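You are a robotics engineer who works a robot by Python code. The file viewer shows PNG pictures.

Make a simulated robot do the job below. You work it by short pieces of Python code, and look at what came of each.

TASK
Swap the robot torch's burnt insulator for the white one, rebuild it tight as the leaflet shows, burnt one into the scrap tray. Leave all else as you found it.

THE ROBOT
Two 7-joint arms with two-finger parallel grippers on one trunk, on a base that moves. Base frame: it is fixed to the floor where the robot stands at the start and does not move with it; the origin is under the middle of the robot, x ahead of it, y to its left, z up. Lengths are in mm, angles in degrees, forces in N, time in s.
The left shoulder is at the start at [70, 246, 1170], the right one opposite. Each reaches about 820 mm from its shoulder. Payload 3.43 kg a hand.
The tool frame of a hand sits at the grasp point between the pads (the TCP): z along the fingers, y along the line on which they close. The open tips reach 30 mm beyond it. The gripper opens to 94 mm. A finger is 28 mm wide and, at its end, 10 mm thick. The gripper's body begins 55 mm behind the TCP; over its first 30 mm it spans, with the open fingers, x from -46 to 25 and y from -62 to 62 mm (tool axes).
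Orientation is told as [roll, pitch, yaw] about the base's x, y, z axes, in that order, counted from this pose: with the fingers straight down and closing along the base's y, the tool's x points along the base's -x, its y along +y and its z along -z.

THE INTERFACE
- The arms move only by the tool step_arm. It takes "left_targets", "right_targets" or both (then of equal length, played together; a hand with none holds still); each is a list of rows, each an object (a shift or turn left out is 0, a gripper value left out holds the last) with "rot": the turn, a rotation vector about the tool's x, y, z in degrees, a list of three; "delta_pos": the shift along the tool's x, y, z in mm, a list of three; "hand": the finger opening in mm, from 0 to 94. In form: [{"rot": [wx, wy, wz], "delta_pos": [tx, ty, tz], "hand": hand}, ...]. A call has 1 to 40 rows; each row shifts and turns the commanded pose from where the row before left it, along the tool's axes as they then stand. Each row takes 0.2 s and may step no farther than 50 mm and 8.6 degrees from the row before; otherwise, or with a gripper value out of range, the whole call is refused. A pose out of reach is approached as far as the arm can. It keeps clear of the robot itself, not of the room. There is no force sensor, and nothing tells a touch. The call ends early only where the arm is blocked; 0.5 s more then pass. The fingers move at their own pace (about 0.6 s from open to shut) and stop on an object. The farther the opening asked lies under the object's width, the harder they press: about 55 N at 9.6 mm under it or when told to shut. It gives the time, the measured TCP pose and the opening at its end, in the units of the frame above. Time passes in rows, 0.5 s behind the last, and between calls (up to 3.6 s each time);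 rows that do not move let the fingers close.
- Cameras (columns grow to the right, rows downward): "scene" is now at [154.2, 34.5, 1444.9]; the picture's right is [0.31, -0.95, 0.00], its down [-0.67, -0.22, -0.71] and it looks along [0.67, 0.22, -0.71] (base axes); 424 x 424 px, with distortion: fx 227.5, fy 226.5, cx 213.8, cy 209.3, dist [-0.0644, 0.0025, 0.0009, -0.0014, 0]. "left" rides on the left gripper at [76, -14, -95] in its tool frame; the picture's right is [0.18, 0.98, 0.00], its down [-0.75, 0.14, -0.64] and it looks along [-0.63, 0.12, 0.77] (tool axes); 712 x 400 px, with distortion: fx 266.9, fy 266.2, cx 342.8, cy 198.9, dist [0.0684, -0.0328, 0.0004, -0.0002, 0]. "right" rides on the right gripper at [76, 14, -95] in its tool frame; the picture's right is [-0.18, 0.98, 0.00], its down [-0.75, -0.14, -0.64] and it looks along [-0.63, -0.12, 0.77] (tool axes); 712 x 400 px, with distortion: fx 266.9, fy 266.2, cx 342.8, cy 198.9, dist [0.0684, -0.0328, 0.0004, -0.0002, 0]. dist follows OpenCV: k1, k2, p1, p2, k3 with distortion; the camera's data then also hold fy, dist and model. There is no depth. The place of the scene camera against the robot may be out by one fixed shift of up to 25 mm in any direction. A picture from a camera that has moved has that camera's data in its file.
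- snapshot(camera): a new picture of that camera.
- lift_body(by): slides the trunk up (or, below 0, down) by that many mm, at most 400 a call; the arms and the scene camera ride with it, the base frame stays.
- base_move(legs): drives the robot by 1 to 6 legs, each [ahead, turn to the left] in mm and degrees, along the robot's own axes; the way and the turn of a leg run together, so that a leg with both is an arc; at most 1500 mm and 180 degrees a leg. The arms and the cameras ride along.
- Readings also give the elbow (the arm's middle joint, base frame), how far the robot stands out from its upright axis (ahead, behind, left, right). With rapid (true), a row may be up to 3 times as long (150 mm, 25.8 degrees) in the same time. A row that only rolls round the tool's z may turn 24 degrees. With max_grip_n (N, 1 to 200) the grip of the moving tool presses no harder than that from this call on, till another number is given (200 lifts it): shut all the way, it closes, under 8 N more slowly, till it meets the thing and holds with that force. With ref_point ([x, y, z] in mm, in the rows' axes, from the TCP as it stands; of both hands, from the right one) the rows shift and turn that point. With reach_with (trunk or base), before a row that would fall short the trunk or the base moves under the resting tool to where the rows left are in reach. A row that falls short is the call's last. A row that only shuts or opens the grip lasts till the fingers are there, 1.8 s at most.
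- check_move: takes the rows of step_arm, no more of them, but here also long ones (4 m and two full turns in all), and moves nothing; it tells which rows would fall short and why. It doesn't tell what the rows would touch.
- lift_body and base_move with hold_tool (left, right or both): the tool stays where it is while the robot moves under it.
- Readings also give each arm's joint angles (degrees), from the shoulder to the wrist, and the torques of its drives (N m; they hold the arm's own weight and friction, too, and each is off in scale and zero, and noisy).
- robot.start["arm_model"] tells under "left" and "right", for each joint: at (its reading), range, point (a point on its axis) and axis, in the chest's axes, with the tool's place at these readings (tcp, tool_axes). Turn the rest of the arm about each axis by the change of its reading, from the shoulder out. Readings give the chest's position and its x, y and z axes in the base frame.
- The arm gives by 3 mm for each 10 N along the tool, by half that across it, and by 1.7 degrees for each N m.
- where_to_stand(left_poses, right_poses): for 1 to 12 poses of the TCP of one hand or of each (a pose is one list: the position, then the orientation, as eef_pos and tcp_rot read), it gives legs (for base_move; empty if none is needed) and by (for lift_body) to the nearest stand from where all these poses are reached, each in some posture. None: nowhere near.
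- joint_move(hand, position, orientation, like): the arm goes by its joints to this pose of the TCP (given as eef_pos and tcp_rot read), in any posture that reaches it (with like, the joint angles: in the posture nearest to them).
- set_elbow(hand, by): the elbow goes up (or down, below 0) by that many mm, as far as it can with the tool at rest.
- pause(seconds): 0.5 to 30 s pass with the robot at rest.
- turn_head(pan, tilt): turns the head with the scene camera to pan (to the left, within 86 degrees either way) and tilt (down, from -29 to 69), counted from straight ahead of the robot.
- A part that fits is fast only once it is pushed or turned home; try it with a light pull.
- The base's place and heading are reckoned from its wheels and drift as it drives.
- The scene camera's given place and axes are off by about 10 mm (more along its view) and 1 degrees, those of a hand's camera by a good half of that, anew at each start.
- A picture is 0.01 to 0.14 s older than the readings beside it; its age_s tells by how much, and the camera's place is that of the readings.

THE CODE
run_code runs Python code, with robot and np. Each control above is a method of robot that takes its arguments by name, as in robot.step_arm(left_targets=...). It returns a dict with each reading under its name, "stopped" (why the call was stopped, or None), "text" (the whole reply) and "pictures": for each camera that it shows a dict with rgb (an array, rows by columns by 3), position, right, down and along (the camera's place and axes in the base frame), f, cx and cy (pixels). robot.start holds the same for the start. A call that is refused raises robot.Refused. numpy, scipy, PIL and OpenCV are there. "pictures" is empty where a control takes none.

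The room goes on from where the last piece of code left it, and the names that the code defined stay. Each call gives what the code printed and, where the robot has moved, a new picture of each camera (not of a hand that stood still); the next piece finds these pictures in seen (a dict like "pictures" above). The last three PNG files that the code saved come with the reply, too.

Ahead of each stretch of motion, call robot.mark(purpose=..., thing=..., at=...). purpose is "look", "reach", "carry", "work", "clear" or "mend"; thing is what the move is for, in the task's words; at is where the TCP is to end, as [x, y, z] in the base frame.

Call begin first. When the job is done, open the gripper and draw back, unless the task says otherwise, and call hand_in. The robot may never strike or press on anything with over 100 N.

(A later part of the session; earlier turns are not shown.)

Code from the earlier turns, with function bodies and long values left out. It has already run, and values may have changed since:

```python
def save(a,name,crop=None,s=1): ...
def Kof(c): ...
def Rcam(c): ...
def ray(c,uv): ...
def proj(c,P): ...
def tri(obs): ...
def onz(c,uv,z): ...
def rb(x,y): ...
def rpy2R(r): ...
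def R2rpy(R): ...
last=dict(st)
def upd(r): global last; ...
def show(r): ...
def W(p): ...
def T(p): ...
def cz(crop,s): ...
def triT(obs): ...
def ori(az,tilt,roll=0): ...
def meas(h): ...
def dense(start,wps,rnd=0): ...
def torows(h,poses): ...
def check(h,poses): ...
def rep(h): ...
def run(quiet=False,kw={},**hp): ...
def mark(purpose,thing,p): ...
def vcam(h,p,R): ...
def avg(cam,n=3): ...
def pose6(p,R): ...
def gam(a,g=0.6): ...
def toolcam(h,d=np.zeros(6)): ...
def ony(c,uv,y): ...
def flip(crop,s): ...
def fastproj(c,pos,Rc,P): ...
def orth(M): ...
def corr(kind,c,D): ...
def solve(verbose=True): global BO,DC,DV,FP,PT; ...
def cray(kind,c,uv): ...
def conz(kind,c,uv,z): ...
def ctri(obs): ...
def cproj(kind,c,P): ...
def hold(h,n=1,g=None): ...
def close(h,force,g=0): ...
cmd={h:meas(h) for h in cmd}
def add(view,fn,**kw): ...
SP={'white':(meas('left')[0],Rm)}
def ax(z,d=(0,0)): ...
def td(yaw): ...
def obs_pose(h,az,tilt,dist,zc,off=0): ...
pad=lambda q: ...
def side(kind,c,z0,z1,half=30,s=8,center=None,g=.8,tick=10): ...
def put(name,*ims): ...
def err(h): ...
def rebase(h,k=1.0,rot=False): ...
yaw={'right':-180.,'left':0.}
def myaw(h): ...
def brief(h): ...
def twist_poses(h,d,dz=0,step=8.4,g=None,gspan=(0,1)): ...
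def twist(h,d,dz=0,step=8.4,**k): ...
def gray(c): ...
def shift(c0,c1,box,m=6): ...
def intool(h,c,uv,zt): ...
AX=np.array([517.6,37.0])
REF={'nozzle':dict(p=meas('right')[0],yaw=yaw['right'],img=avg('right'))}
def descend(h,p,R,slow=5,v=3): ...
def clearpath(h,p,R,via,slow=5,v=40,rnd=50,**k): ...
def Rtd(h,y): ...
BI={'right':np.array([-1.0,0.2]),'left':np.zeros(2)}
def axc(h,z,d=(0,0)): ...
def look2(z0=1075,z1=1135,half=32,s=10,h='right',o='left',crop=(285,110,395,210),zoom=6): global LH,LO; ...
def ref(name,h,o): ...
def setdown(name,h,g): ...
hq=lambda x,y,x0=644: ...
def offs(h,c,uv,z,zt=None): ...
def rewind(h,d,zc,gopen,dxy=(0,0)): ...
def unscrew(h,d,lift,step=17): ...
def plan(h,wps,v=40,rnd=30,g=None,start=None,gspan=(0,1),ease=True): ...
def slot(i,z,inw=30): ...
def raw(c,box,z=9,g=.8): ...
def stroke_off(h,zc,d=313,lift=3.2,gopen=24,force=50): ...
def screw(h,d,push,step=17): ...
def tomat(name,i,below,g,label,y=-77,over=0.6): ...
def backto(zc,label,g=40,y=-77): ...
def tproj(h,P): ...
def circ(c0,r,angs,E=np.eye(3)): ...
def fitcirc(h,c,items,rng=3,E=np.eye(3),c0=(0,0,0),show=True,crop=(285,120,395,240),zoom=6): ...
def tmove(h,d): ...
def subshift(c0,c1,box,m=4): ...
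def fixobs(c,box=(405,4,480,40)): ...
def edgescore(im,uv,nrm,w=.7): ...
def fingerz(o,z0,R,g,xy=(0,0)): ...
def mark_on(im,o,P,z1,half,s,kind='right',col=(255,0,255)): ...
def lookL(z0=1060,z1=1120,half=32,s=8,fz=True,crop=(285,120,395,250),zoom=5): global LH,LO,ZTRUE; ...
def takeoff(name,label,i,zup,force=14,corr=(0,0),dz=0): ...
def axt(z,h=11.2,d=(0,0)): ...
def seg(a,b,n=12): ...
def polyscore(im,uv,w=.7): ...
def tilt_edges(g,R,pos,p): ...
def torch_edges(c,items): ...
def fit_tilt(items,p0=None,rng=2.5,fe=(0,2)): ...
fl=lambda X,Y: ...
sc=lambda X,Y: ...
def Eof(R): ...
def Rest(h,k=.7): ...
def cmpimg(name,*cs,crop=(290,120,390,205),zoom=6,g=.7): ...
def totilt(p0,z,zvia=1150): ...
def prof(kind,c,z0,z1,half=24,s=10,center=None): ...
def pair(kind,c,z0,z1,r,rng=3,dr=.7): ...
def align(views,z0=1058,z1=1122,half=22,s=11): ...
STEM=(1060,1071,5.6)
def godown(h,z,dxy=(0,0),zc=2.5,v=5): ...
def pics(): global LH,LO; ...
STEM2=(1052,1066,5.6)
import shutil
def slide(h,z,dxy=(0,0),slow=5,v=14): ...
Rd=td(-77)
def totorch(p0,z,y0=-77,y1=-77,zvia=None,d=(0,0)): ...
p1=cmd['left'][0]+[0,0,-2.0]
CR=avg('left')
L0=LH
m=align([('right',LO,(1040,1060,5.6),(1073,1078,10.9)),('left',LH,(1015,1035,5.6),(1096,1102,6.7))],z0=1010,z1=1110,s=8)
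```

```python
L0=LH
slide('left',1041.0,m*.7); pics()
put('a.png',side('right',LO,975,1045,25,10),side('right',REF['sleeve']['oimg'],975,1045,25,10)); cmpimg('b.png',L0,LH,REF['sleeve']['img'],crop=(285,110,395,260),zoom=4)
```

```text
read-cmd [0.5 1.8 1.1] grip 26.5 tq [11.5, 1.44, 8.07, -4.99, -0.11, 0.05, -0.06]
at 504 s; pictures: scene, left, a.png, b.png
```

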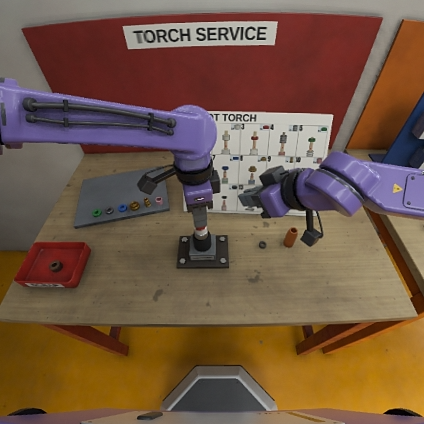

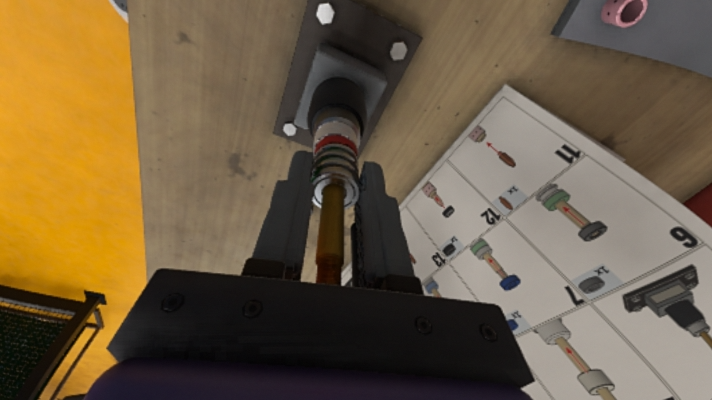

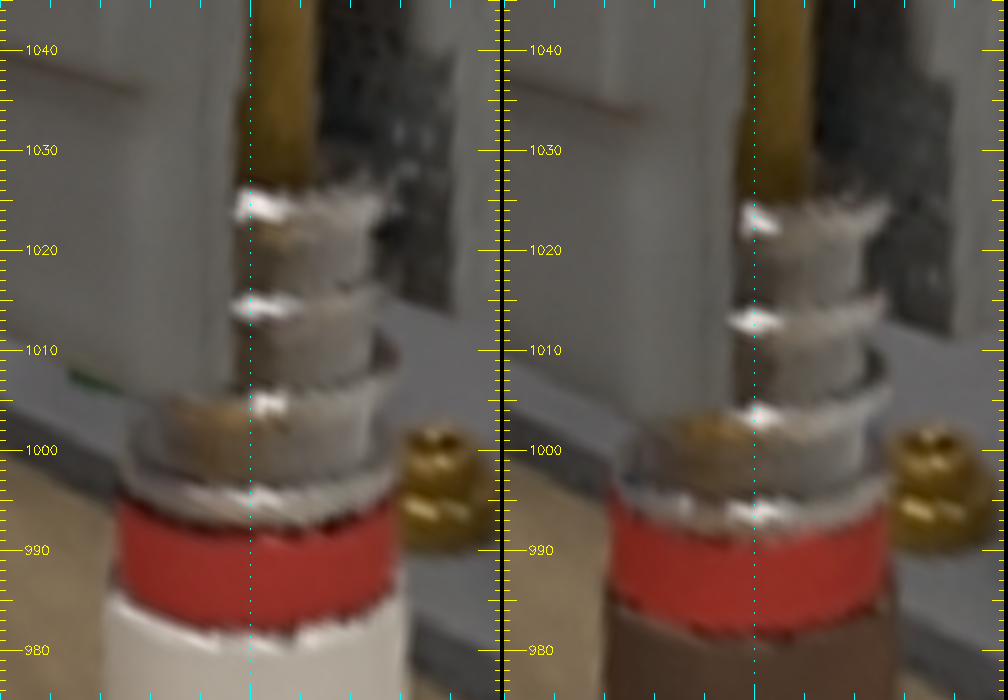

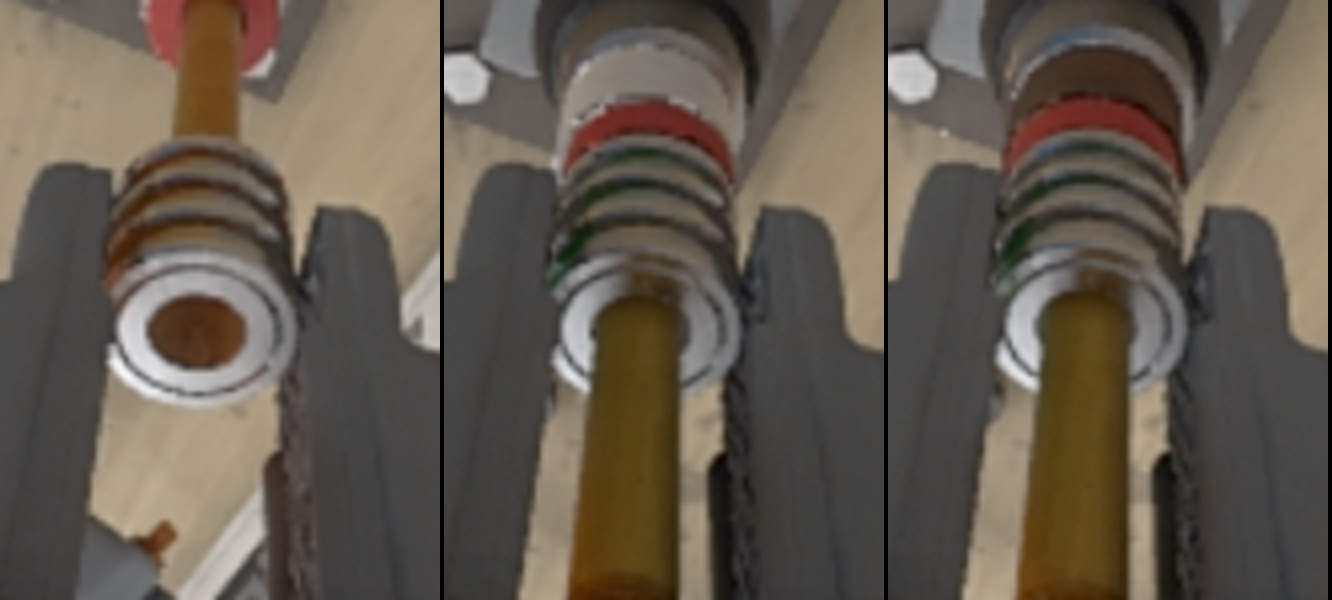

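```python
def fetch(name,label,dz,g=42,y1=-77,up=2.0,zout=1125):
    "seat by dz, open, and go to the next part"
    p0=cmd['left'][0]+[0,0,-dz]; R=cmd['left'][1]; y0=yaw['left']
    if dz: run(quiet=True,left=[(p0,R,None)])
    mark('clear',HELD[0],p0+[0,0,60])
    run(quiet=True,left=hold('left',1,g))
    pV=SP[name]['cmd'].copy(); f=lambda t: td(y0+(y1-y0)*t)
    ps=plan('left',[(np.array([p0[0],p0[1],zout]),f(0)),(p0*[.55,.55,0]+pV*[.45,.45,0]+[0,0,zout-25],f(.45)),(pV+[0,0,80],f(1)),(pV+[0,0,15],f(1))],v=42,rnd=40)+descend('left',pV+[0,0,up],f(1),15-up,v=6.6)
    t=robot.check_move(left_targets=torows('left',ps))['text']
    if 'every row' not in t: print(t); return
    mark('reach',label,pV); HELD[0]=label
    run(left=ps); yaw['left']=y1; pics()
    put('a.png',side('right',LO,965,1110,25,6))
    cmpimg('c.png',SP[name]['img'],SP[name]['img_open'],LH,crop=(285,120,395,220),zoom=4); print(SP[name]['meas_open'],SP[name]['cmd'])
HELD=['ribbed sleeve']
fetch('green','green ring',1.3)
```

```text
left t 508.6 pos [649.937 380.373 908.1  ] err [ 3.019 -0.505 -0.3  ] roterr [0.2   0.001 0.7  ] grip 42.3 q [110.4, 41.1, 39.8, 67.4, -37.7, -76.3, -43.7] tq [13.9, -2.77, 8.52, -3.65, -0.08, -0.03, -0.08]
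[650.215 377.433 906.3  ] [646.918 380.878 906.4  ]
at 509 s; pictures: scene, left, a.png, c.png
```

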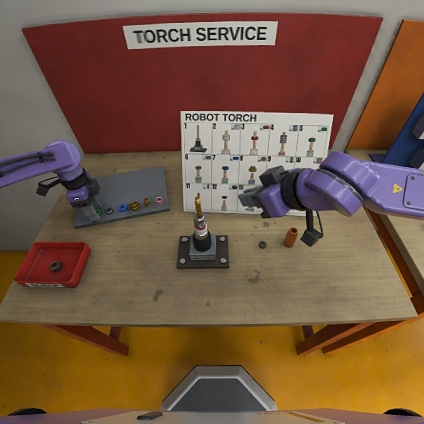

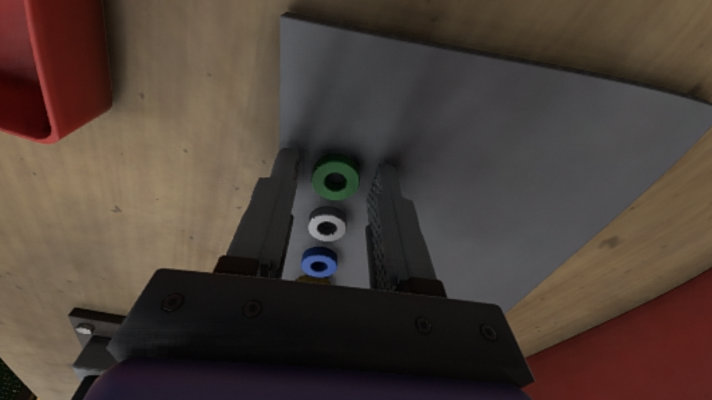

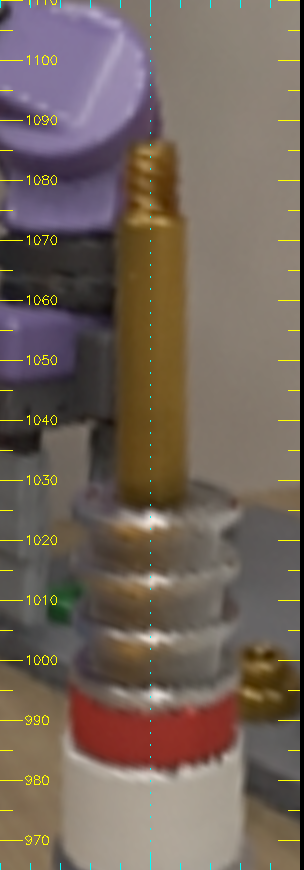

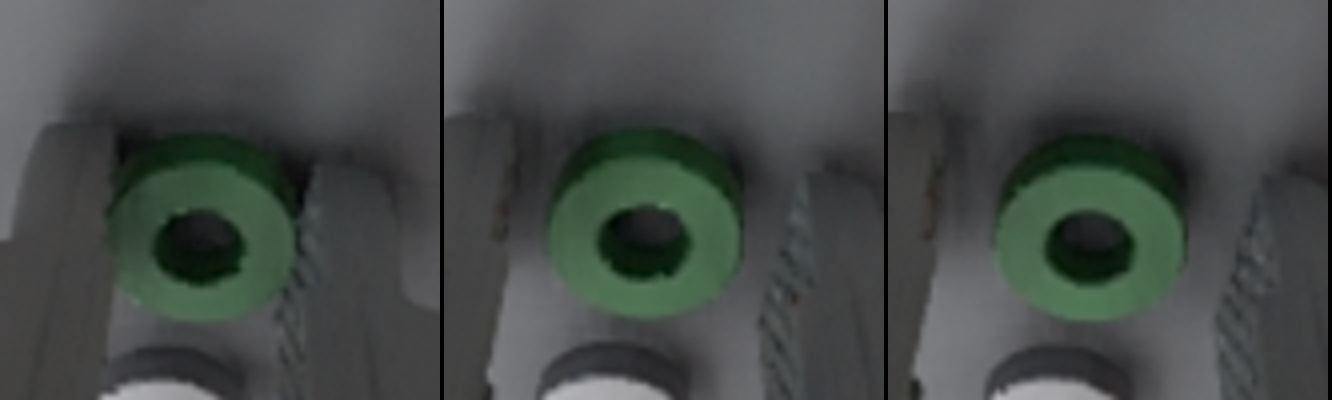

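```python
HD=np.array([np.cos(np.radians(-77)),np.sin(np.radians(-77)),0])
def pick(name,dz,dh=0,dl=0,force=14):
    global CR
    R=cmd['left'][1]; hd=-R[:,0]; p1=cmd['left'][0]+[0,0,-dz]+dh*hd+dl*R[:,1]
    run(quiet=True,kw=dict(max_grip_n=force),left=[(p1,R,None),(p1,R,0)]); brief('left'); CR=avg('left'); return p1
p1=pick('green',1.8,1.2)
mark('carry','green ring',ax(1059))
if 25<last['left_grip_width']<28:
    run(left=totorch(p1,1122.5)); pics()
    m=align([('right',LO,STEM,(1091,1092.5,13.75)),('left',LH,(1045,1060,5.6),(1096,1101,6.15))],z0=1035,z1=1125,s=9)
    cmpimg('b.png',REF['green']['up'],CR,LH,crop=(285,110,395,220),zoom=4); print(REF['green']['upcmd'])
```

```text
l yaw -77.7 (lag -0.70) z 906.3 (dz -0.3) xy-AX [133.86 341.32] grip 26.7 J7 -44 tq7 -0.02 tq1 14.1
left t 514.1 pos [ 518.449   36.973 1123.3  ] err [1.028 1.228 0.8  ] roterr [0.299 0.102 0.7  ] grip 26.6 q [141.8, 13.2, 51.9, 92.7, -12.5, -88.1, 2.1] tq [11.55, 2.27, 7.47, -5.73, 0.0, -0.03, -0.11]
right fixed 0.30 (r 5.80) part 0.95 (r 13.75) -> move -0.65 along [ 0.89 -0.45]
left fixed 0.55 (r 5.75) part 0.55 (r 5.45) -> move 0.00 along [-0.94 -0.34]
move [-0.31  0.84]
[ 518.626   35.359 1130.   ]
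at 514 s; pictures: scene, left, a.png, b.png
```

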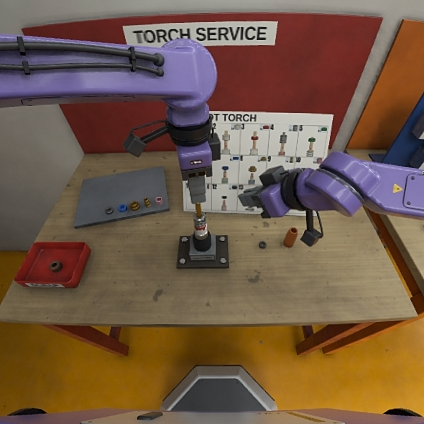

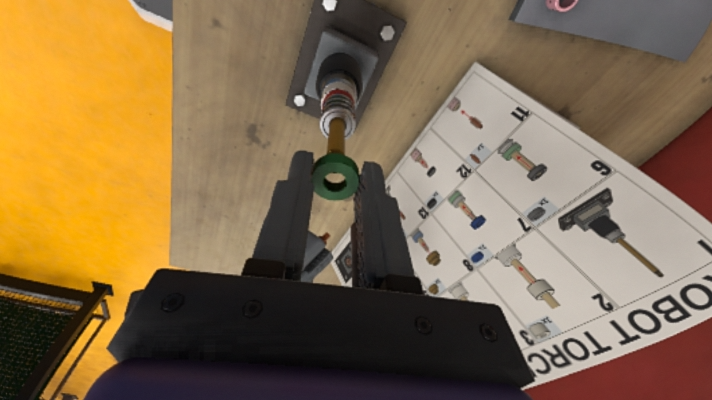

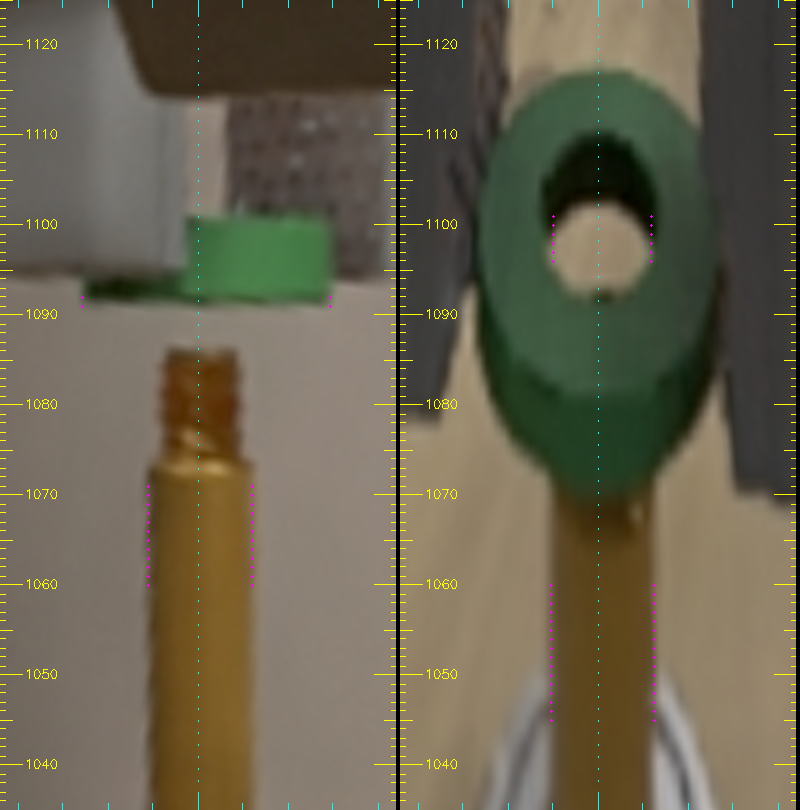

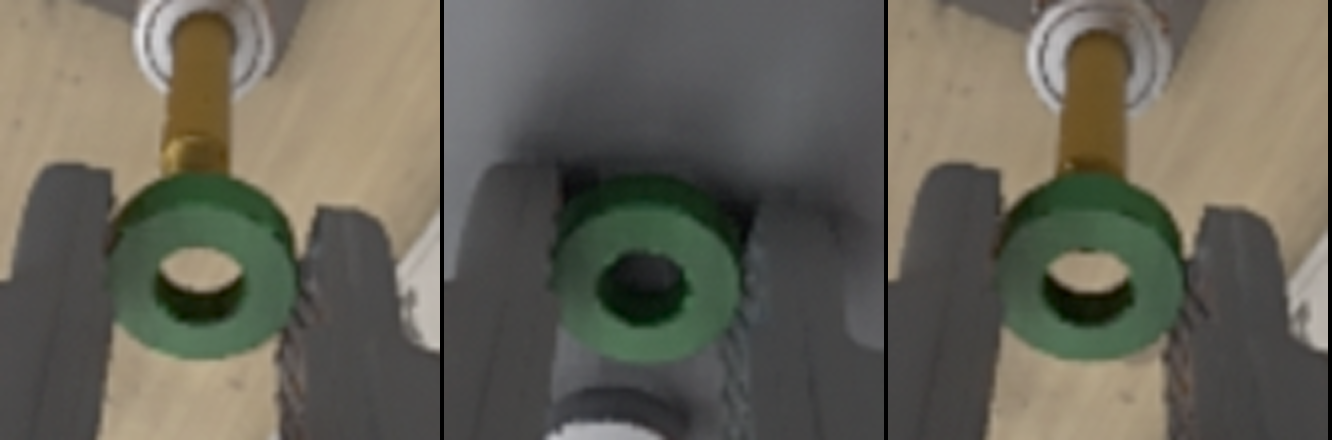

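```python
L0=LH
godown('left',1107.7,np.array([-.6,.55])); pics()
m=align([('right',LO,STEM2,(1077,1078.5,13.75)),('left',LH,(1036,1048,5.6),(1074,1084,13.75))],z0=1035,z1=1110,s=11)
cmpimg('b.png',LH,crop=(305,145,365,205),zoom=12)
```

```text
read-cmd [2.9 0.4 3.4] grip 26.6 tq [10.98, 1.51, 7.51, -5.32, -0.06, -0.01, -0.1]
right fixed 0.25 (r 5.75) part 1.10 (r 13.60) -> move -0.85 along [ 0.89 -0.45]
left fixed -0.15 (r 5.85) part -1.00 (r 13.80) -> move 0.85 along [-0.94 -0.33]
move [-0.92  0.06]
at 515 s; pictures: scene, left, a.png, b.png
```

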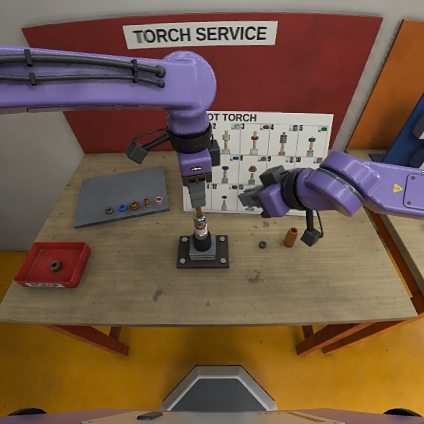

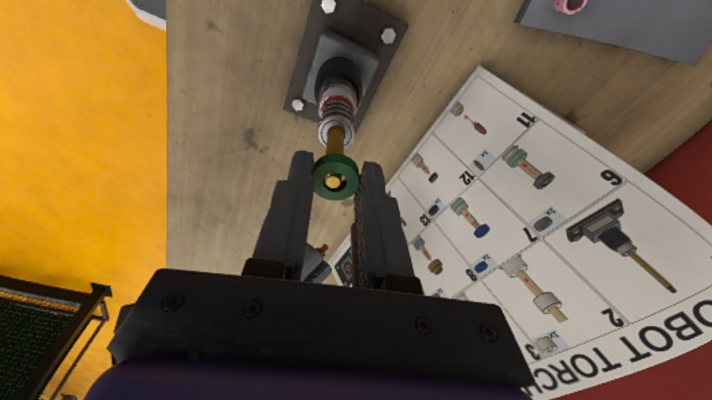

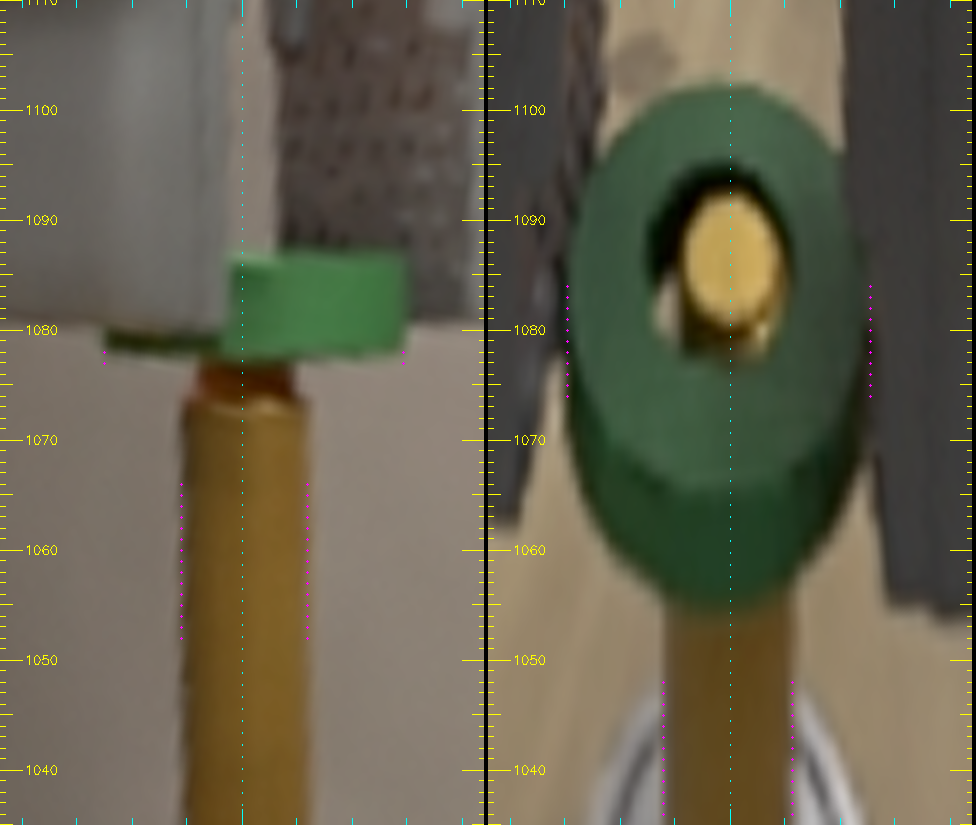

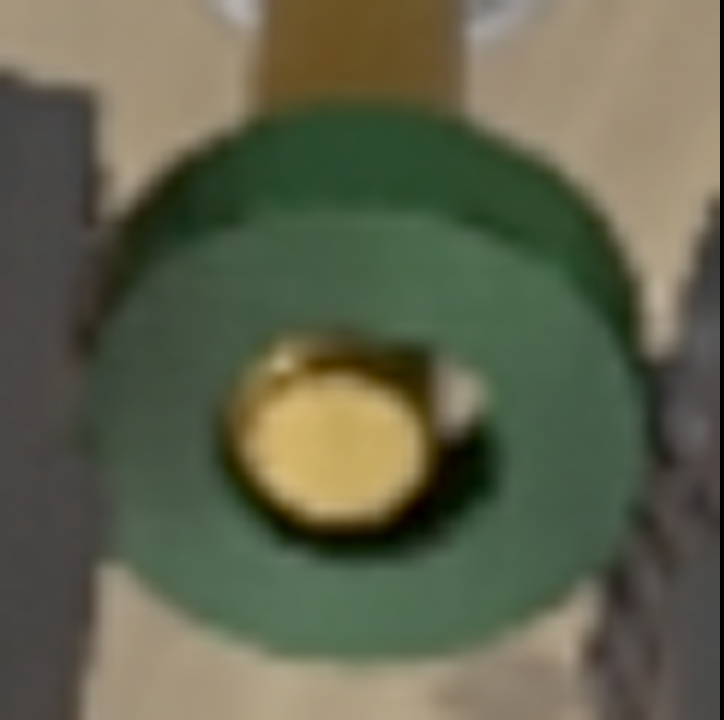

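```python
godown('left',1099.5,np.array([-.9,-.5]),zc=1.5,v=3.5); pics()
m=align([('right',LO,(1040,1060,5.6),(1069.5,1071,13.75)),('left',LH,(1030,1040,5.6),(1066,1076,13.75))],z0=1025,z1=1100,s=11)
cmpimg('b.png',L0,LH,crop=(305,145,365,205),zoom=9)
```

```text
read-cmd [0.9 1.  3. ] grip 26.6 tq [10.93, 1.56, 7.36, -5.17, 0.02, -0.12, -0.05]
right fixed 0.25 (r 5.75) part -0.00 (r 13.70) -> move 0.25 along [ 0.89 -0.45]
left fixed 0.90 (r 5.80) part 1.70 (r 14.10) -> move -0.80 along [-0.93 -0.36]
move [0.61 0.65]
at 516 s; pictures: scene, left, a.png, b.png
```

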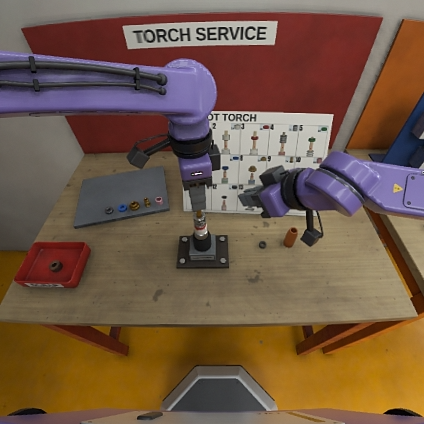

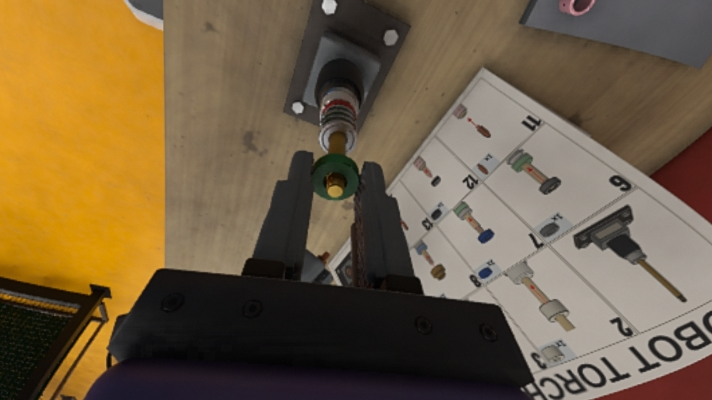

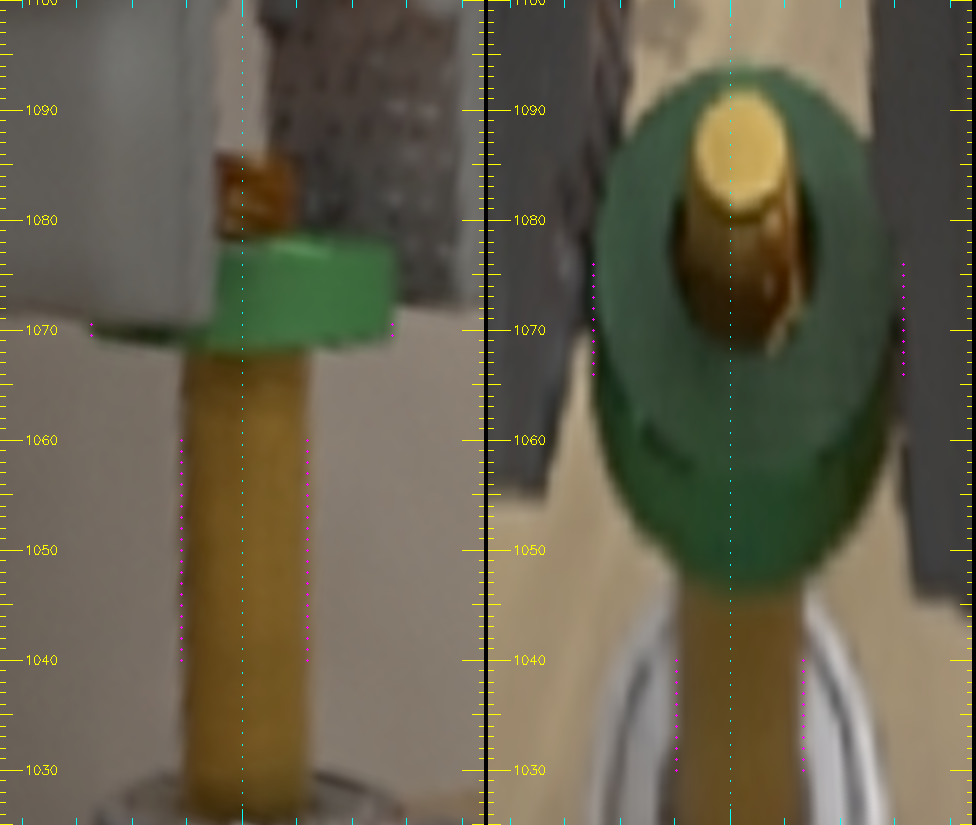

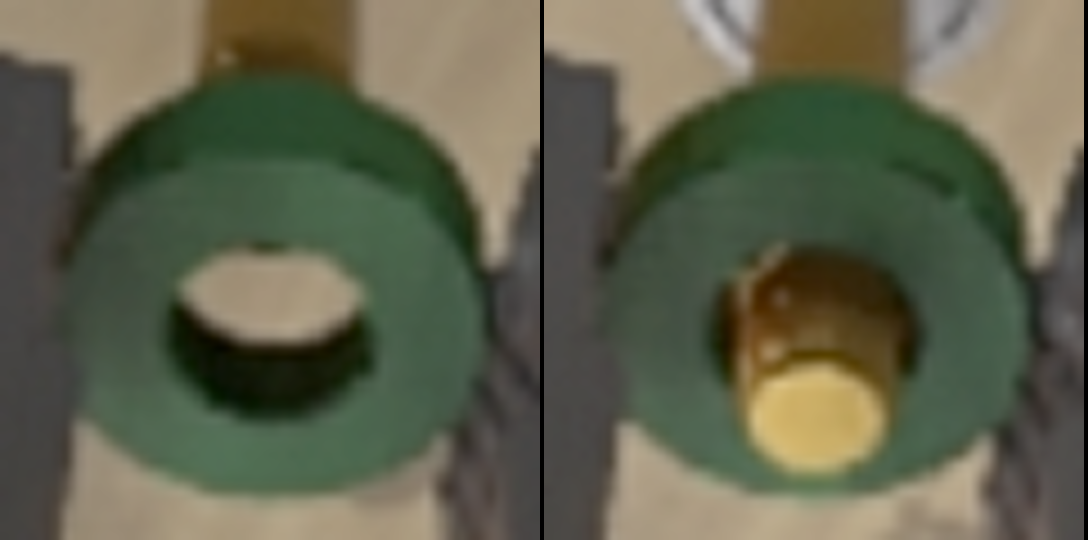

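```python
L0=LH
slide('left',1057.2,(.3,.2)); pics()
put('a.png',side('right',LO,1000,1060,25,10),side('right',REF['green']['oimg'],1000,1060,25,10)); cmpimg('b.png',L0,LH,REF['green']['img'],crop=(285,110,395,220),zoom=4)
```

```text
read-cmd [1.2 1.  1.9] grip 26.0 tq [10.52, 1.08, 7.08, -4.99, 0.14, -0.13, -0.09]
at 518 s; pictures: scene, left, a.png, b.png
```

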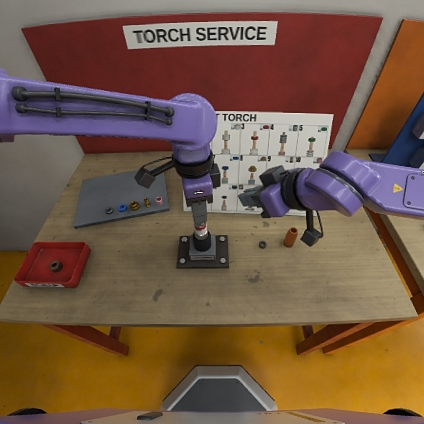

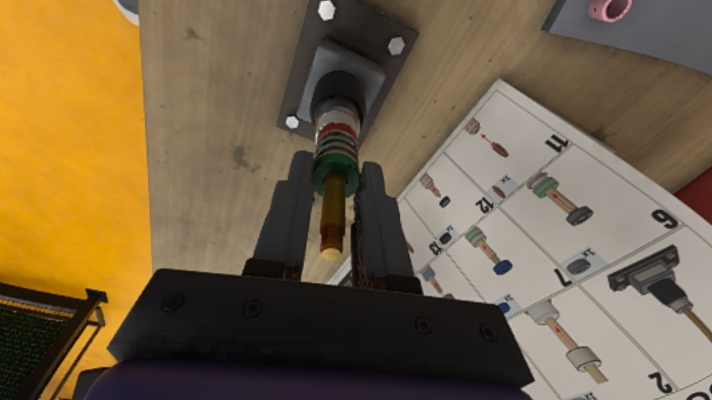

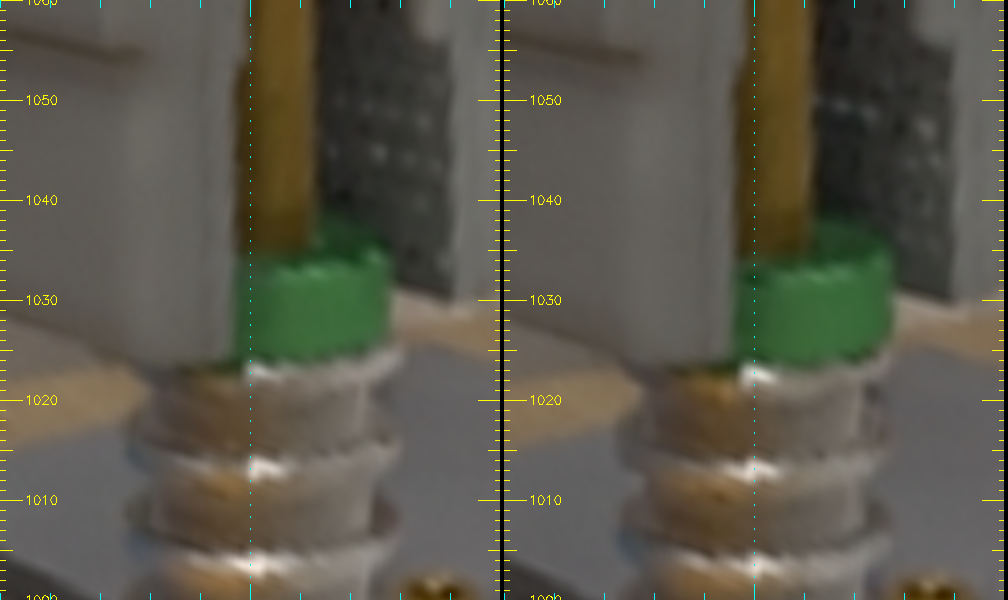

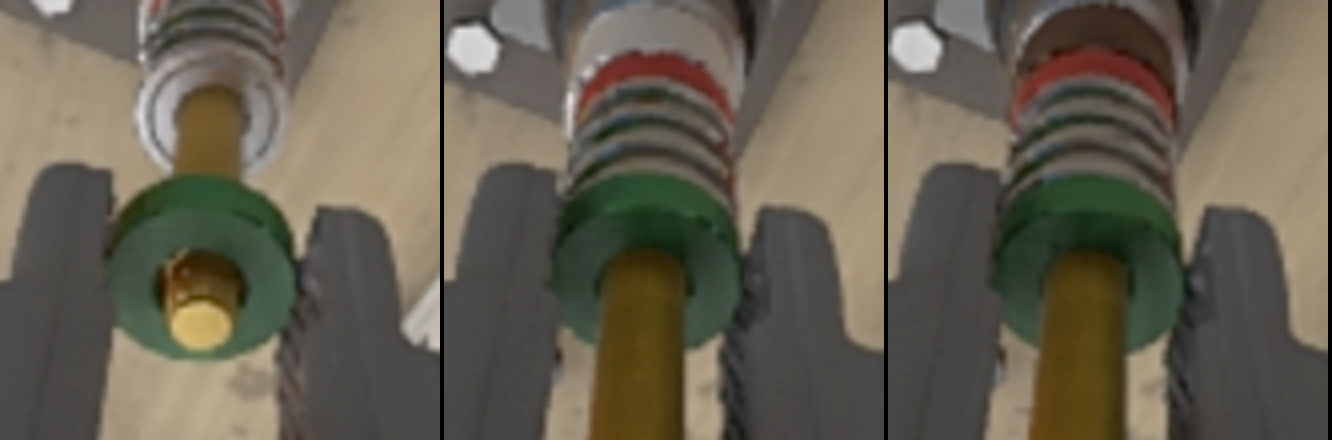

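```python
print(cmd['left'][0][:2]-AX)
fetch('grey','grey ring',0,g=41,up=1.5)
```

```text
[-1.38  -1.005]
left t 522.5 pos [657.933 340.195 908.2  ] err [ 1.975 -1.723 -0.7  ] roterr [0.2   0.001 0.7  ] grip 41.2 q [109.9, 36.1, 39.7, 67.2, -36.1, -75.4, -40.4] tq [14.13, -2.58, 8.38, -4.22, -0.07, -0.02, -0.08]
[660.33  341.245 907.6  ] [655.958 341.918 907.4  ]
at 523 s; pictures: scene, left, a.png, c.png
```

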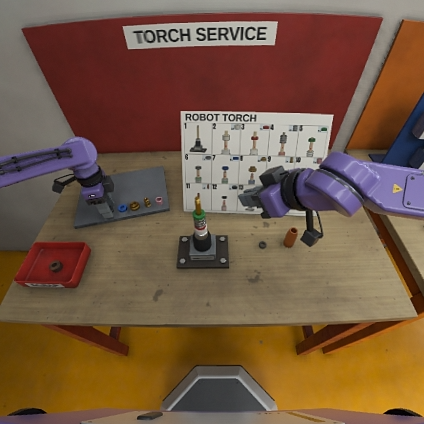

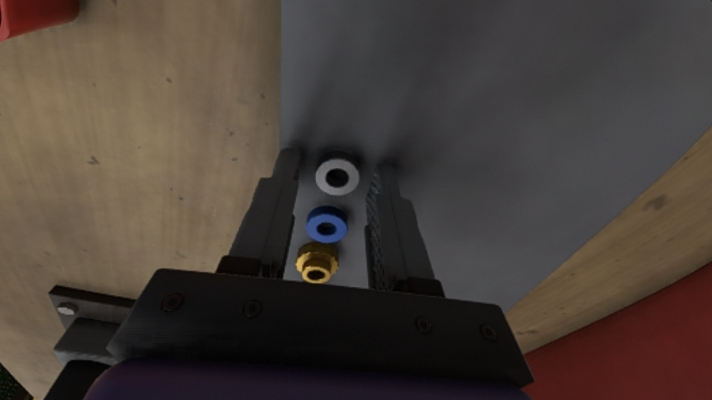

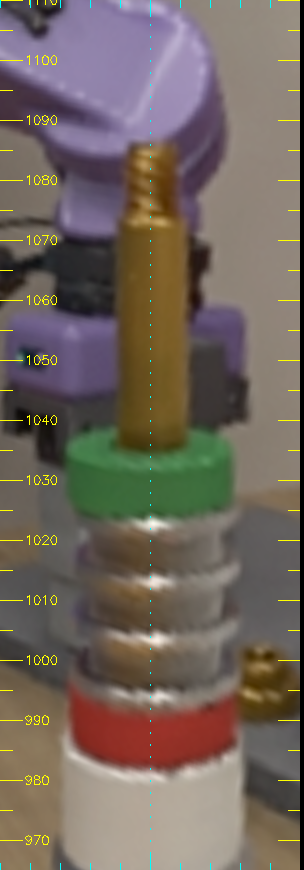

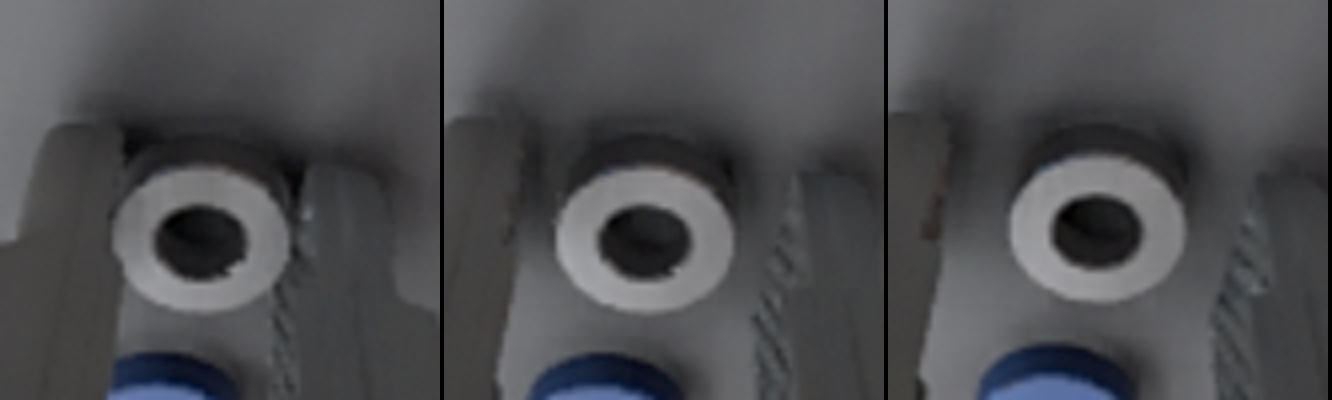

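```python
p1=pick('grey',1.5,-.5,1.0)
mark('carry','grey ring',ax(1069))
BI['left']=np.array([-.8,-1.1])
if 23<last['left_grip_width']<26.5:
    run(left=totorch(p1,1122.5)); pics()
    m=align([('right',LO,STEM,(1090.5,1092.5,12.7)),('left',LH,(1048,1060,5.6),(1094,1102,12.7))],z0=1035,z1=1125,s=9)
    cmpimg('b.png',REF['grey']['up'],CR,LH,crop=(285,110,395,220),zoom=4); print(REF['grey']['upcmd'])
```

```text
l yaw -77.7 (lag -0.70) z 906.5 (dz -0.9) xy-AX [143.66 304.39] grip 24.7 J7 -41 tq7 -0.08 tq1 14.4
left t 527.9 pos [ 518.031   36.498 1124.5  ] err [1.231 0.598 2.   ] roterr [0.299 0.102 0.7  ] grip 24.7 q [142.0, 13.5, 51.9, 93.1, -12.5, -88.2, 2.1] tq [11.09, 2.4, 7.31, -5.63, -0.07, 0.0, -0.09]
right fixed 0.30 (r 5.80) part -0.90 (r 12.90) -> move 1.20 along [ 0.89 -0.45]
left fixed 0.75 (r 5.45) part 1.10 (r 12.70) -> move -0.35 along [-0.94 -0.35]
move [ 0.79 -1.1 ]
[ 517.255   35.966 1130.   ]
at 528 s; pictures: scene, left, a.png, b.png
```

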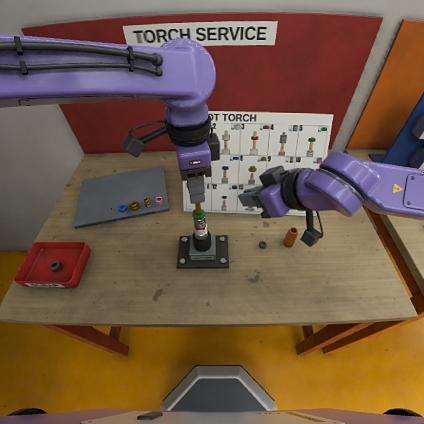

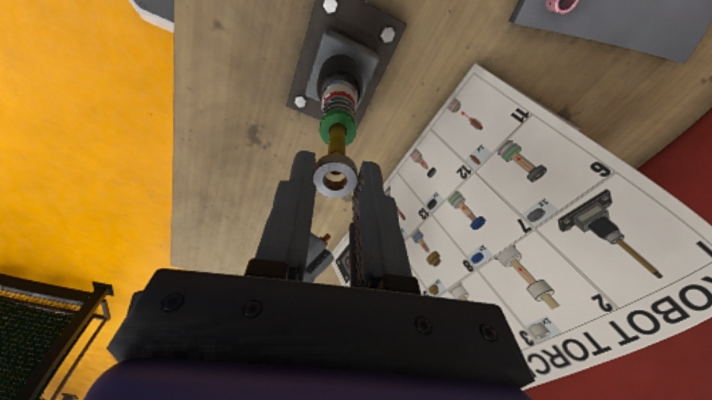

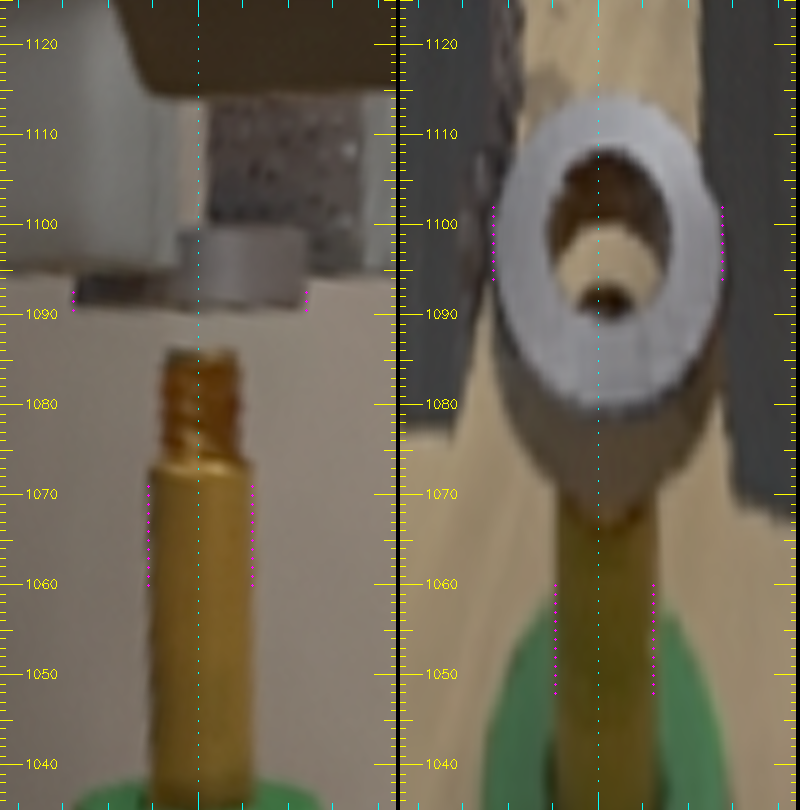

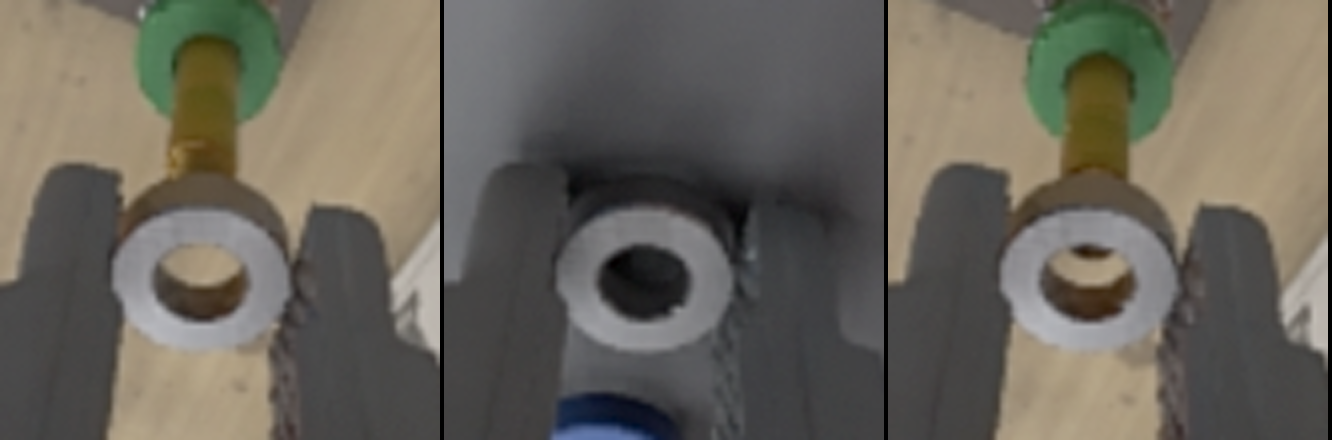

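```python
L0=LH
godown('left',1108.2,np.array([.7,-1.15])); pics()
m=align([('right',LO,STEM2,(1077,1079,12.7)),('left',LH,(1083,1088,3.9),(1081,1089,12.7))],z0=1045,z1=1110,s=11)
```

```text
read-cmd [1.1 0.3 1.7] grip 24.7 tq [11.08, 1.91, 7.64, -5.58, -0.04, 0.0, -0.05]
right fixed 0.20 (r 5.80) part 1.20 (r 12.70) -> move -1.00 along [ 0.89 -0.45]
left fixed 0.45 (r 4.15) part 0.20 (r 12.40) -> move 0.25 along [-0.94 -0.34]
move [-0.62  0.98]
at 529 s; pictures: scene, left, a.png
```

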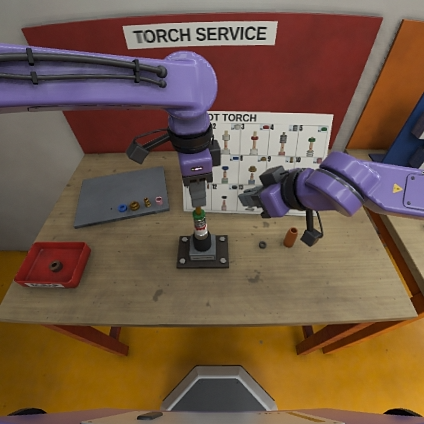

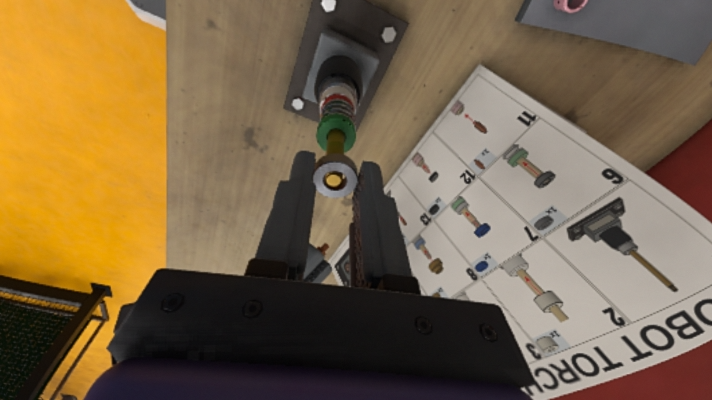

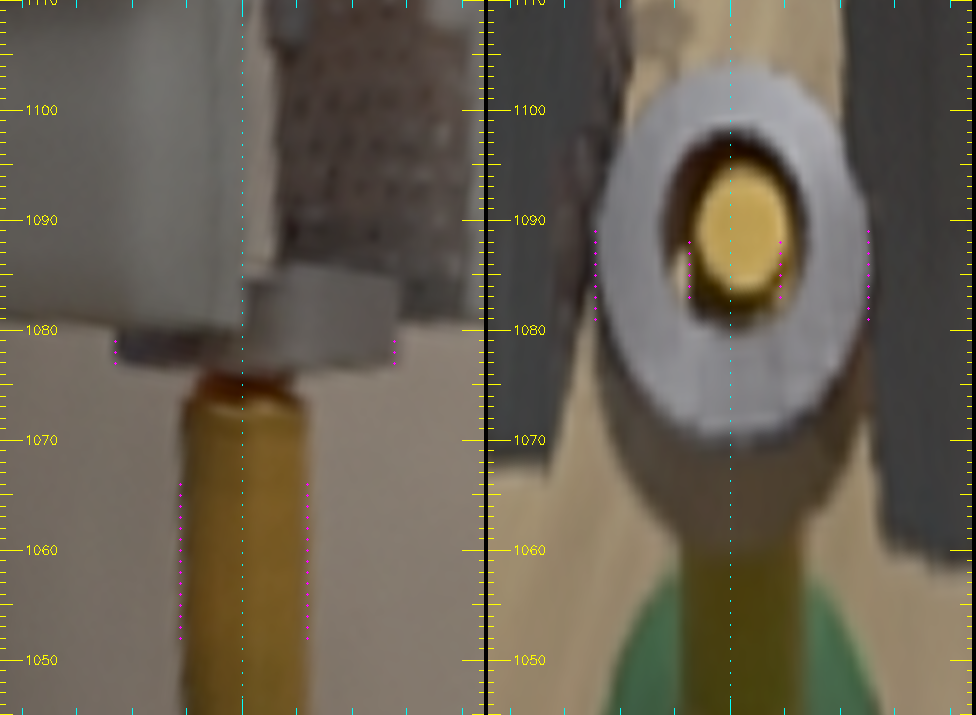

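```python
godown('left',1100,np.array([-.6,.45]),zc=1.3,v=3.5); pics()
s_=shift(L0,LH,(315,155,356,170)); print(s_)
m=align([('right',LO,(1040,1060,5.6),(1069,1071,12.7)),('left',LH,(1083,1088,3.9),(1073,1081,12.7))],z0=1035,z1=1100,s=9); shutil.copy('a.png','c.png')
if abs(s_[0])<.6 and abs(s_[1])<.6 and err('left')[2]<3.6:
    slide('left',1067.3,(.1,0)); pics()
    put('a.png',side('right',LO,1010,1070,25,10),side('right',REF['grey']['oimg'],1010,1070,25,10))
cmpimg('b.png',L0,LH,REF['grey']['img'],crop=(285,110,395,220),zoom=4)
```

```text
read-cmd [2.6 0.6 1.7] grip 24.7 tq [11.07, 1.85, 7.43, -5.42, -0.07, -0.03, -0.06]
(-0.25, 0.125, 0.72)
right fixed 0.35 (r 5.75) part 0.65 (r 12.85) -> move -0.30 along [ 0.89 -0.45]
left fixed 0.50 (r 4.30) part 1.25 (r 12.45) -> move -0.75 along [-0.93 -0.36]
move [0.31 1.28]
read-cmd [ 2.3 -0.4  2.3] grip 23.9 tq [11.21, 1.73, 7.32, -4.94, -0.04, 0.0, -0.08]
at 532 s; pictures: scene, left, c.png, a.png, b.png
```

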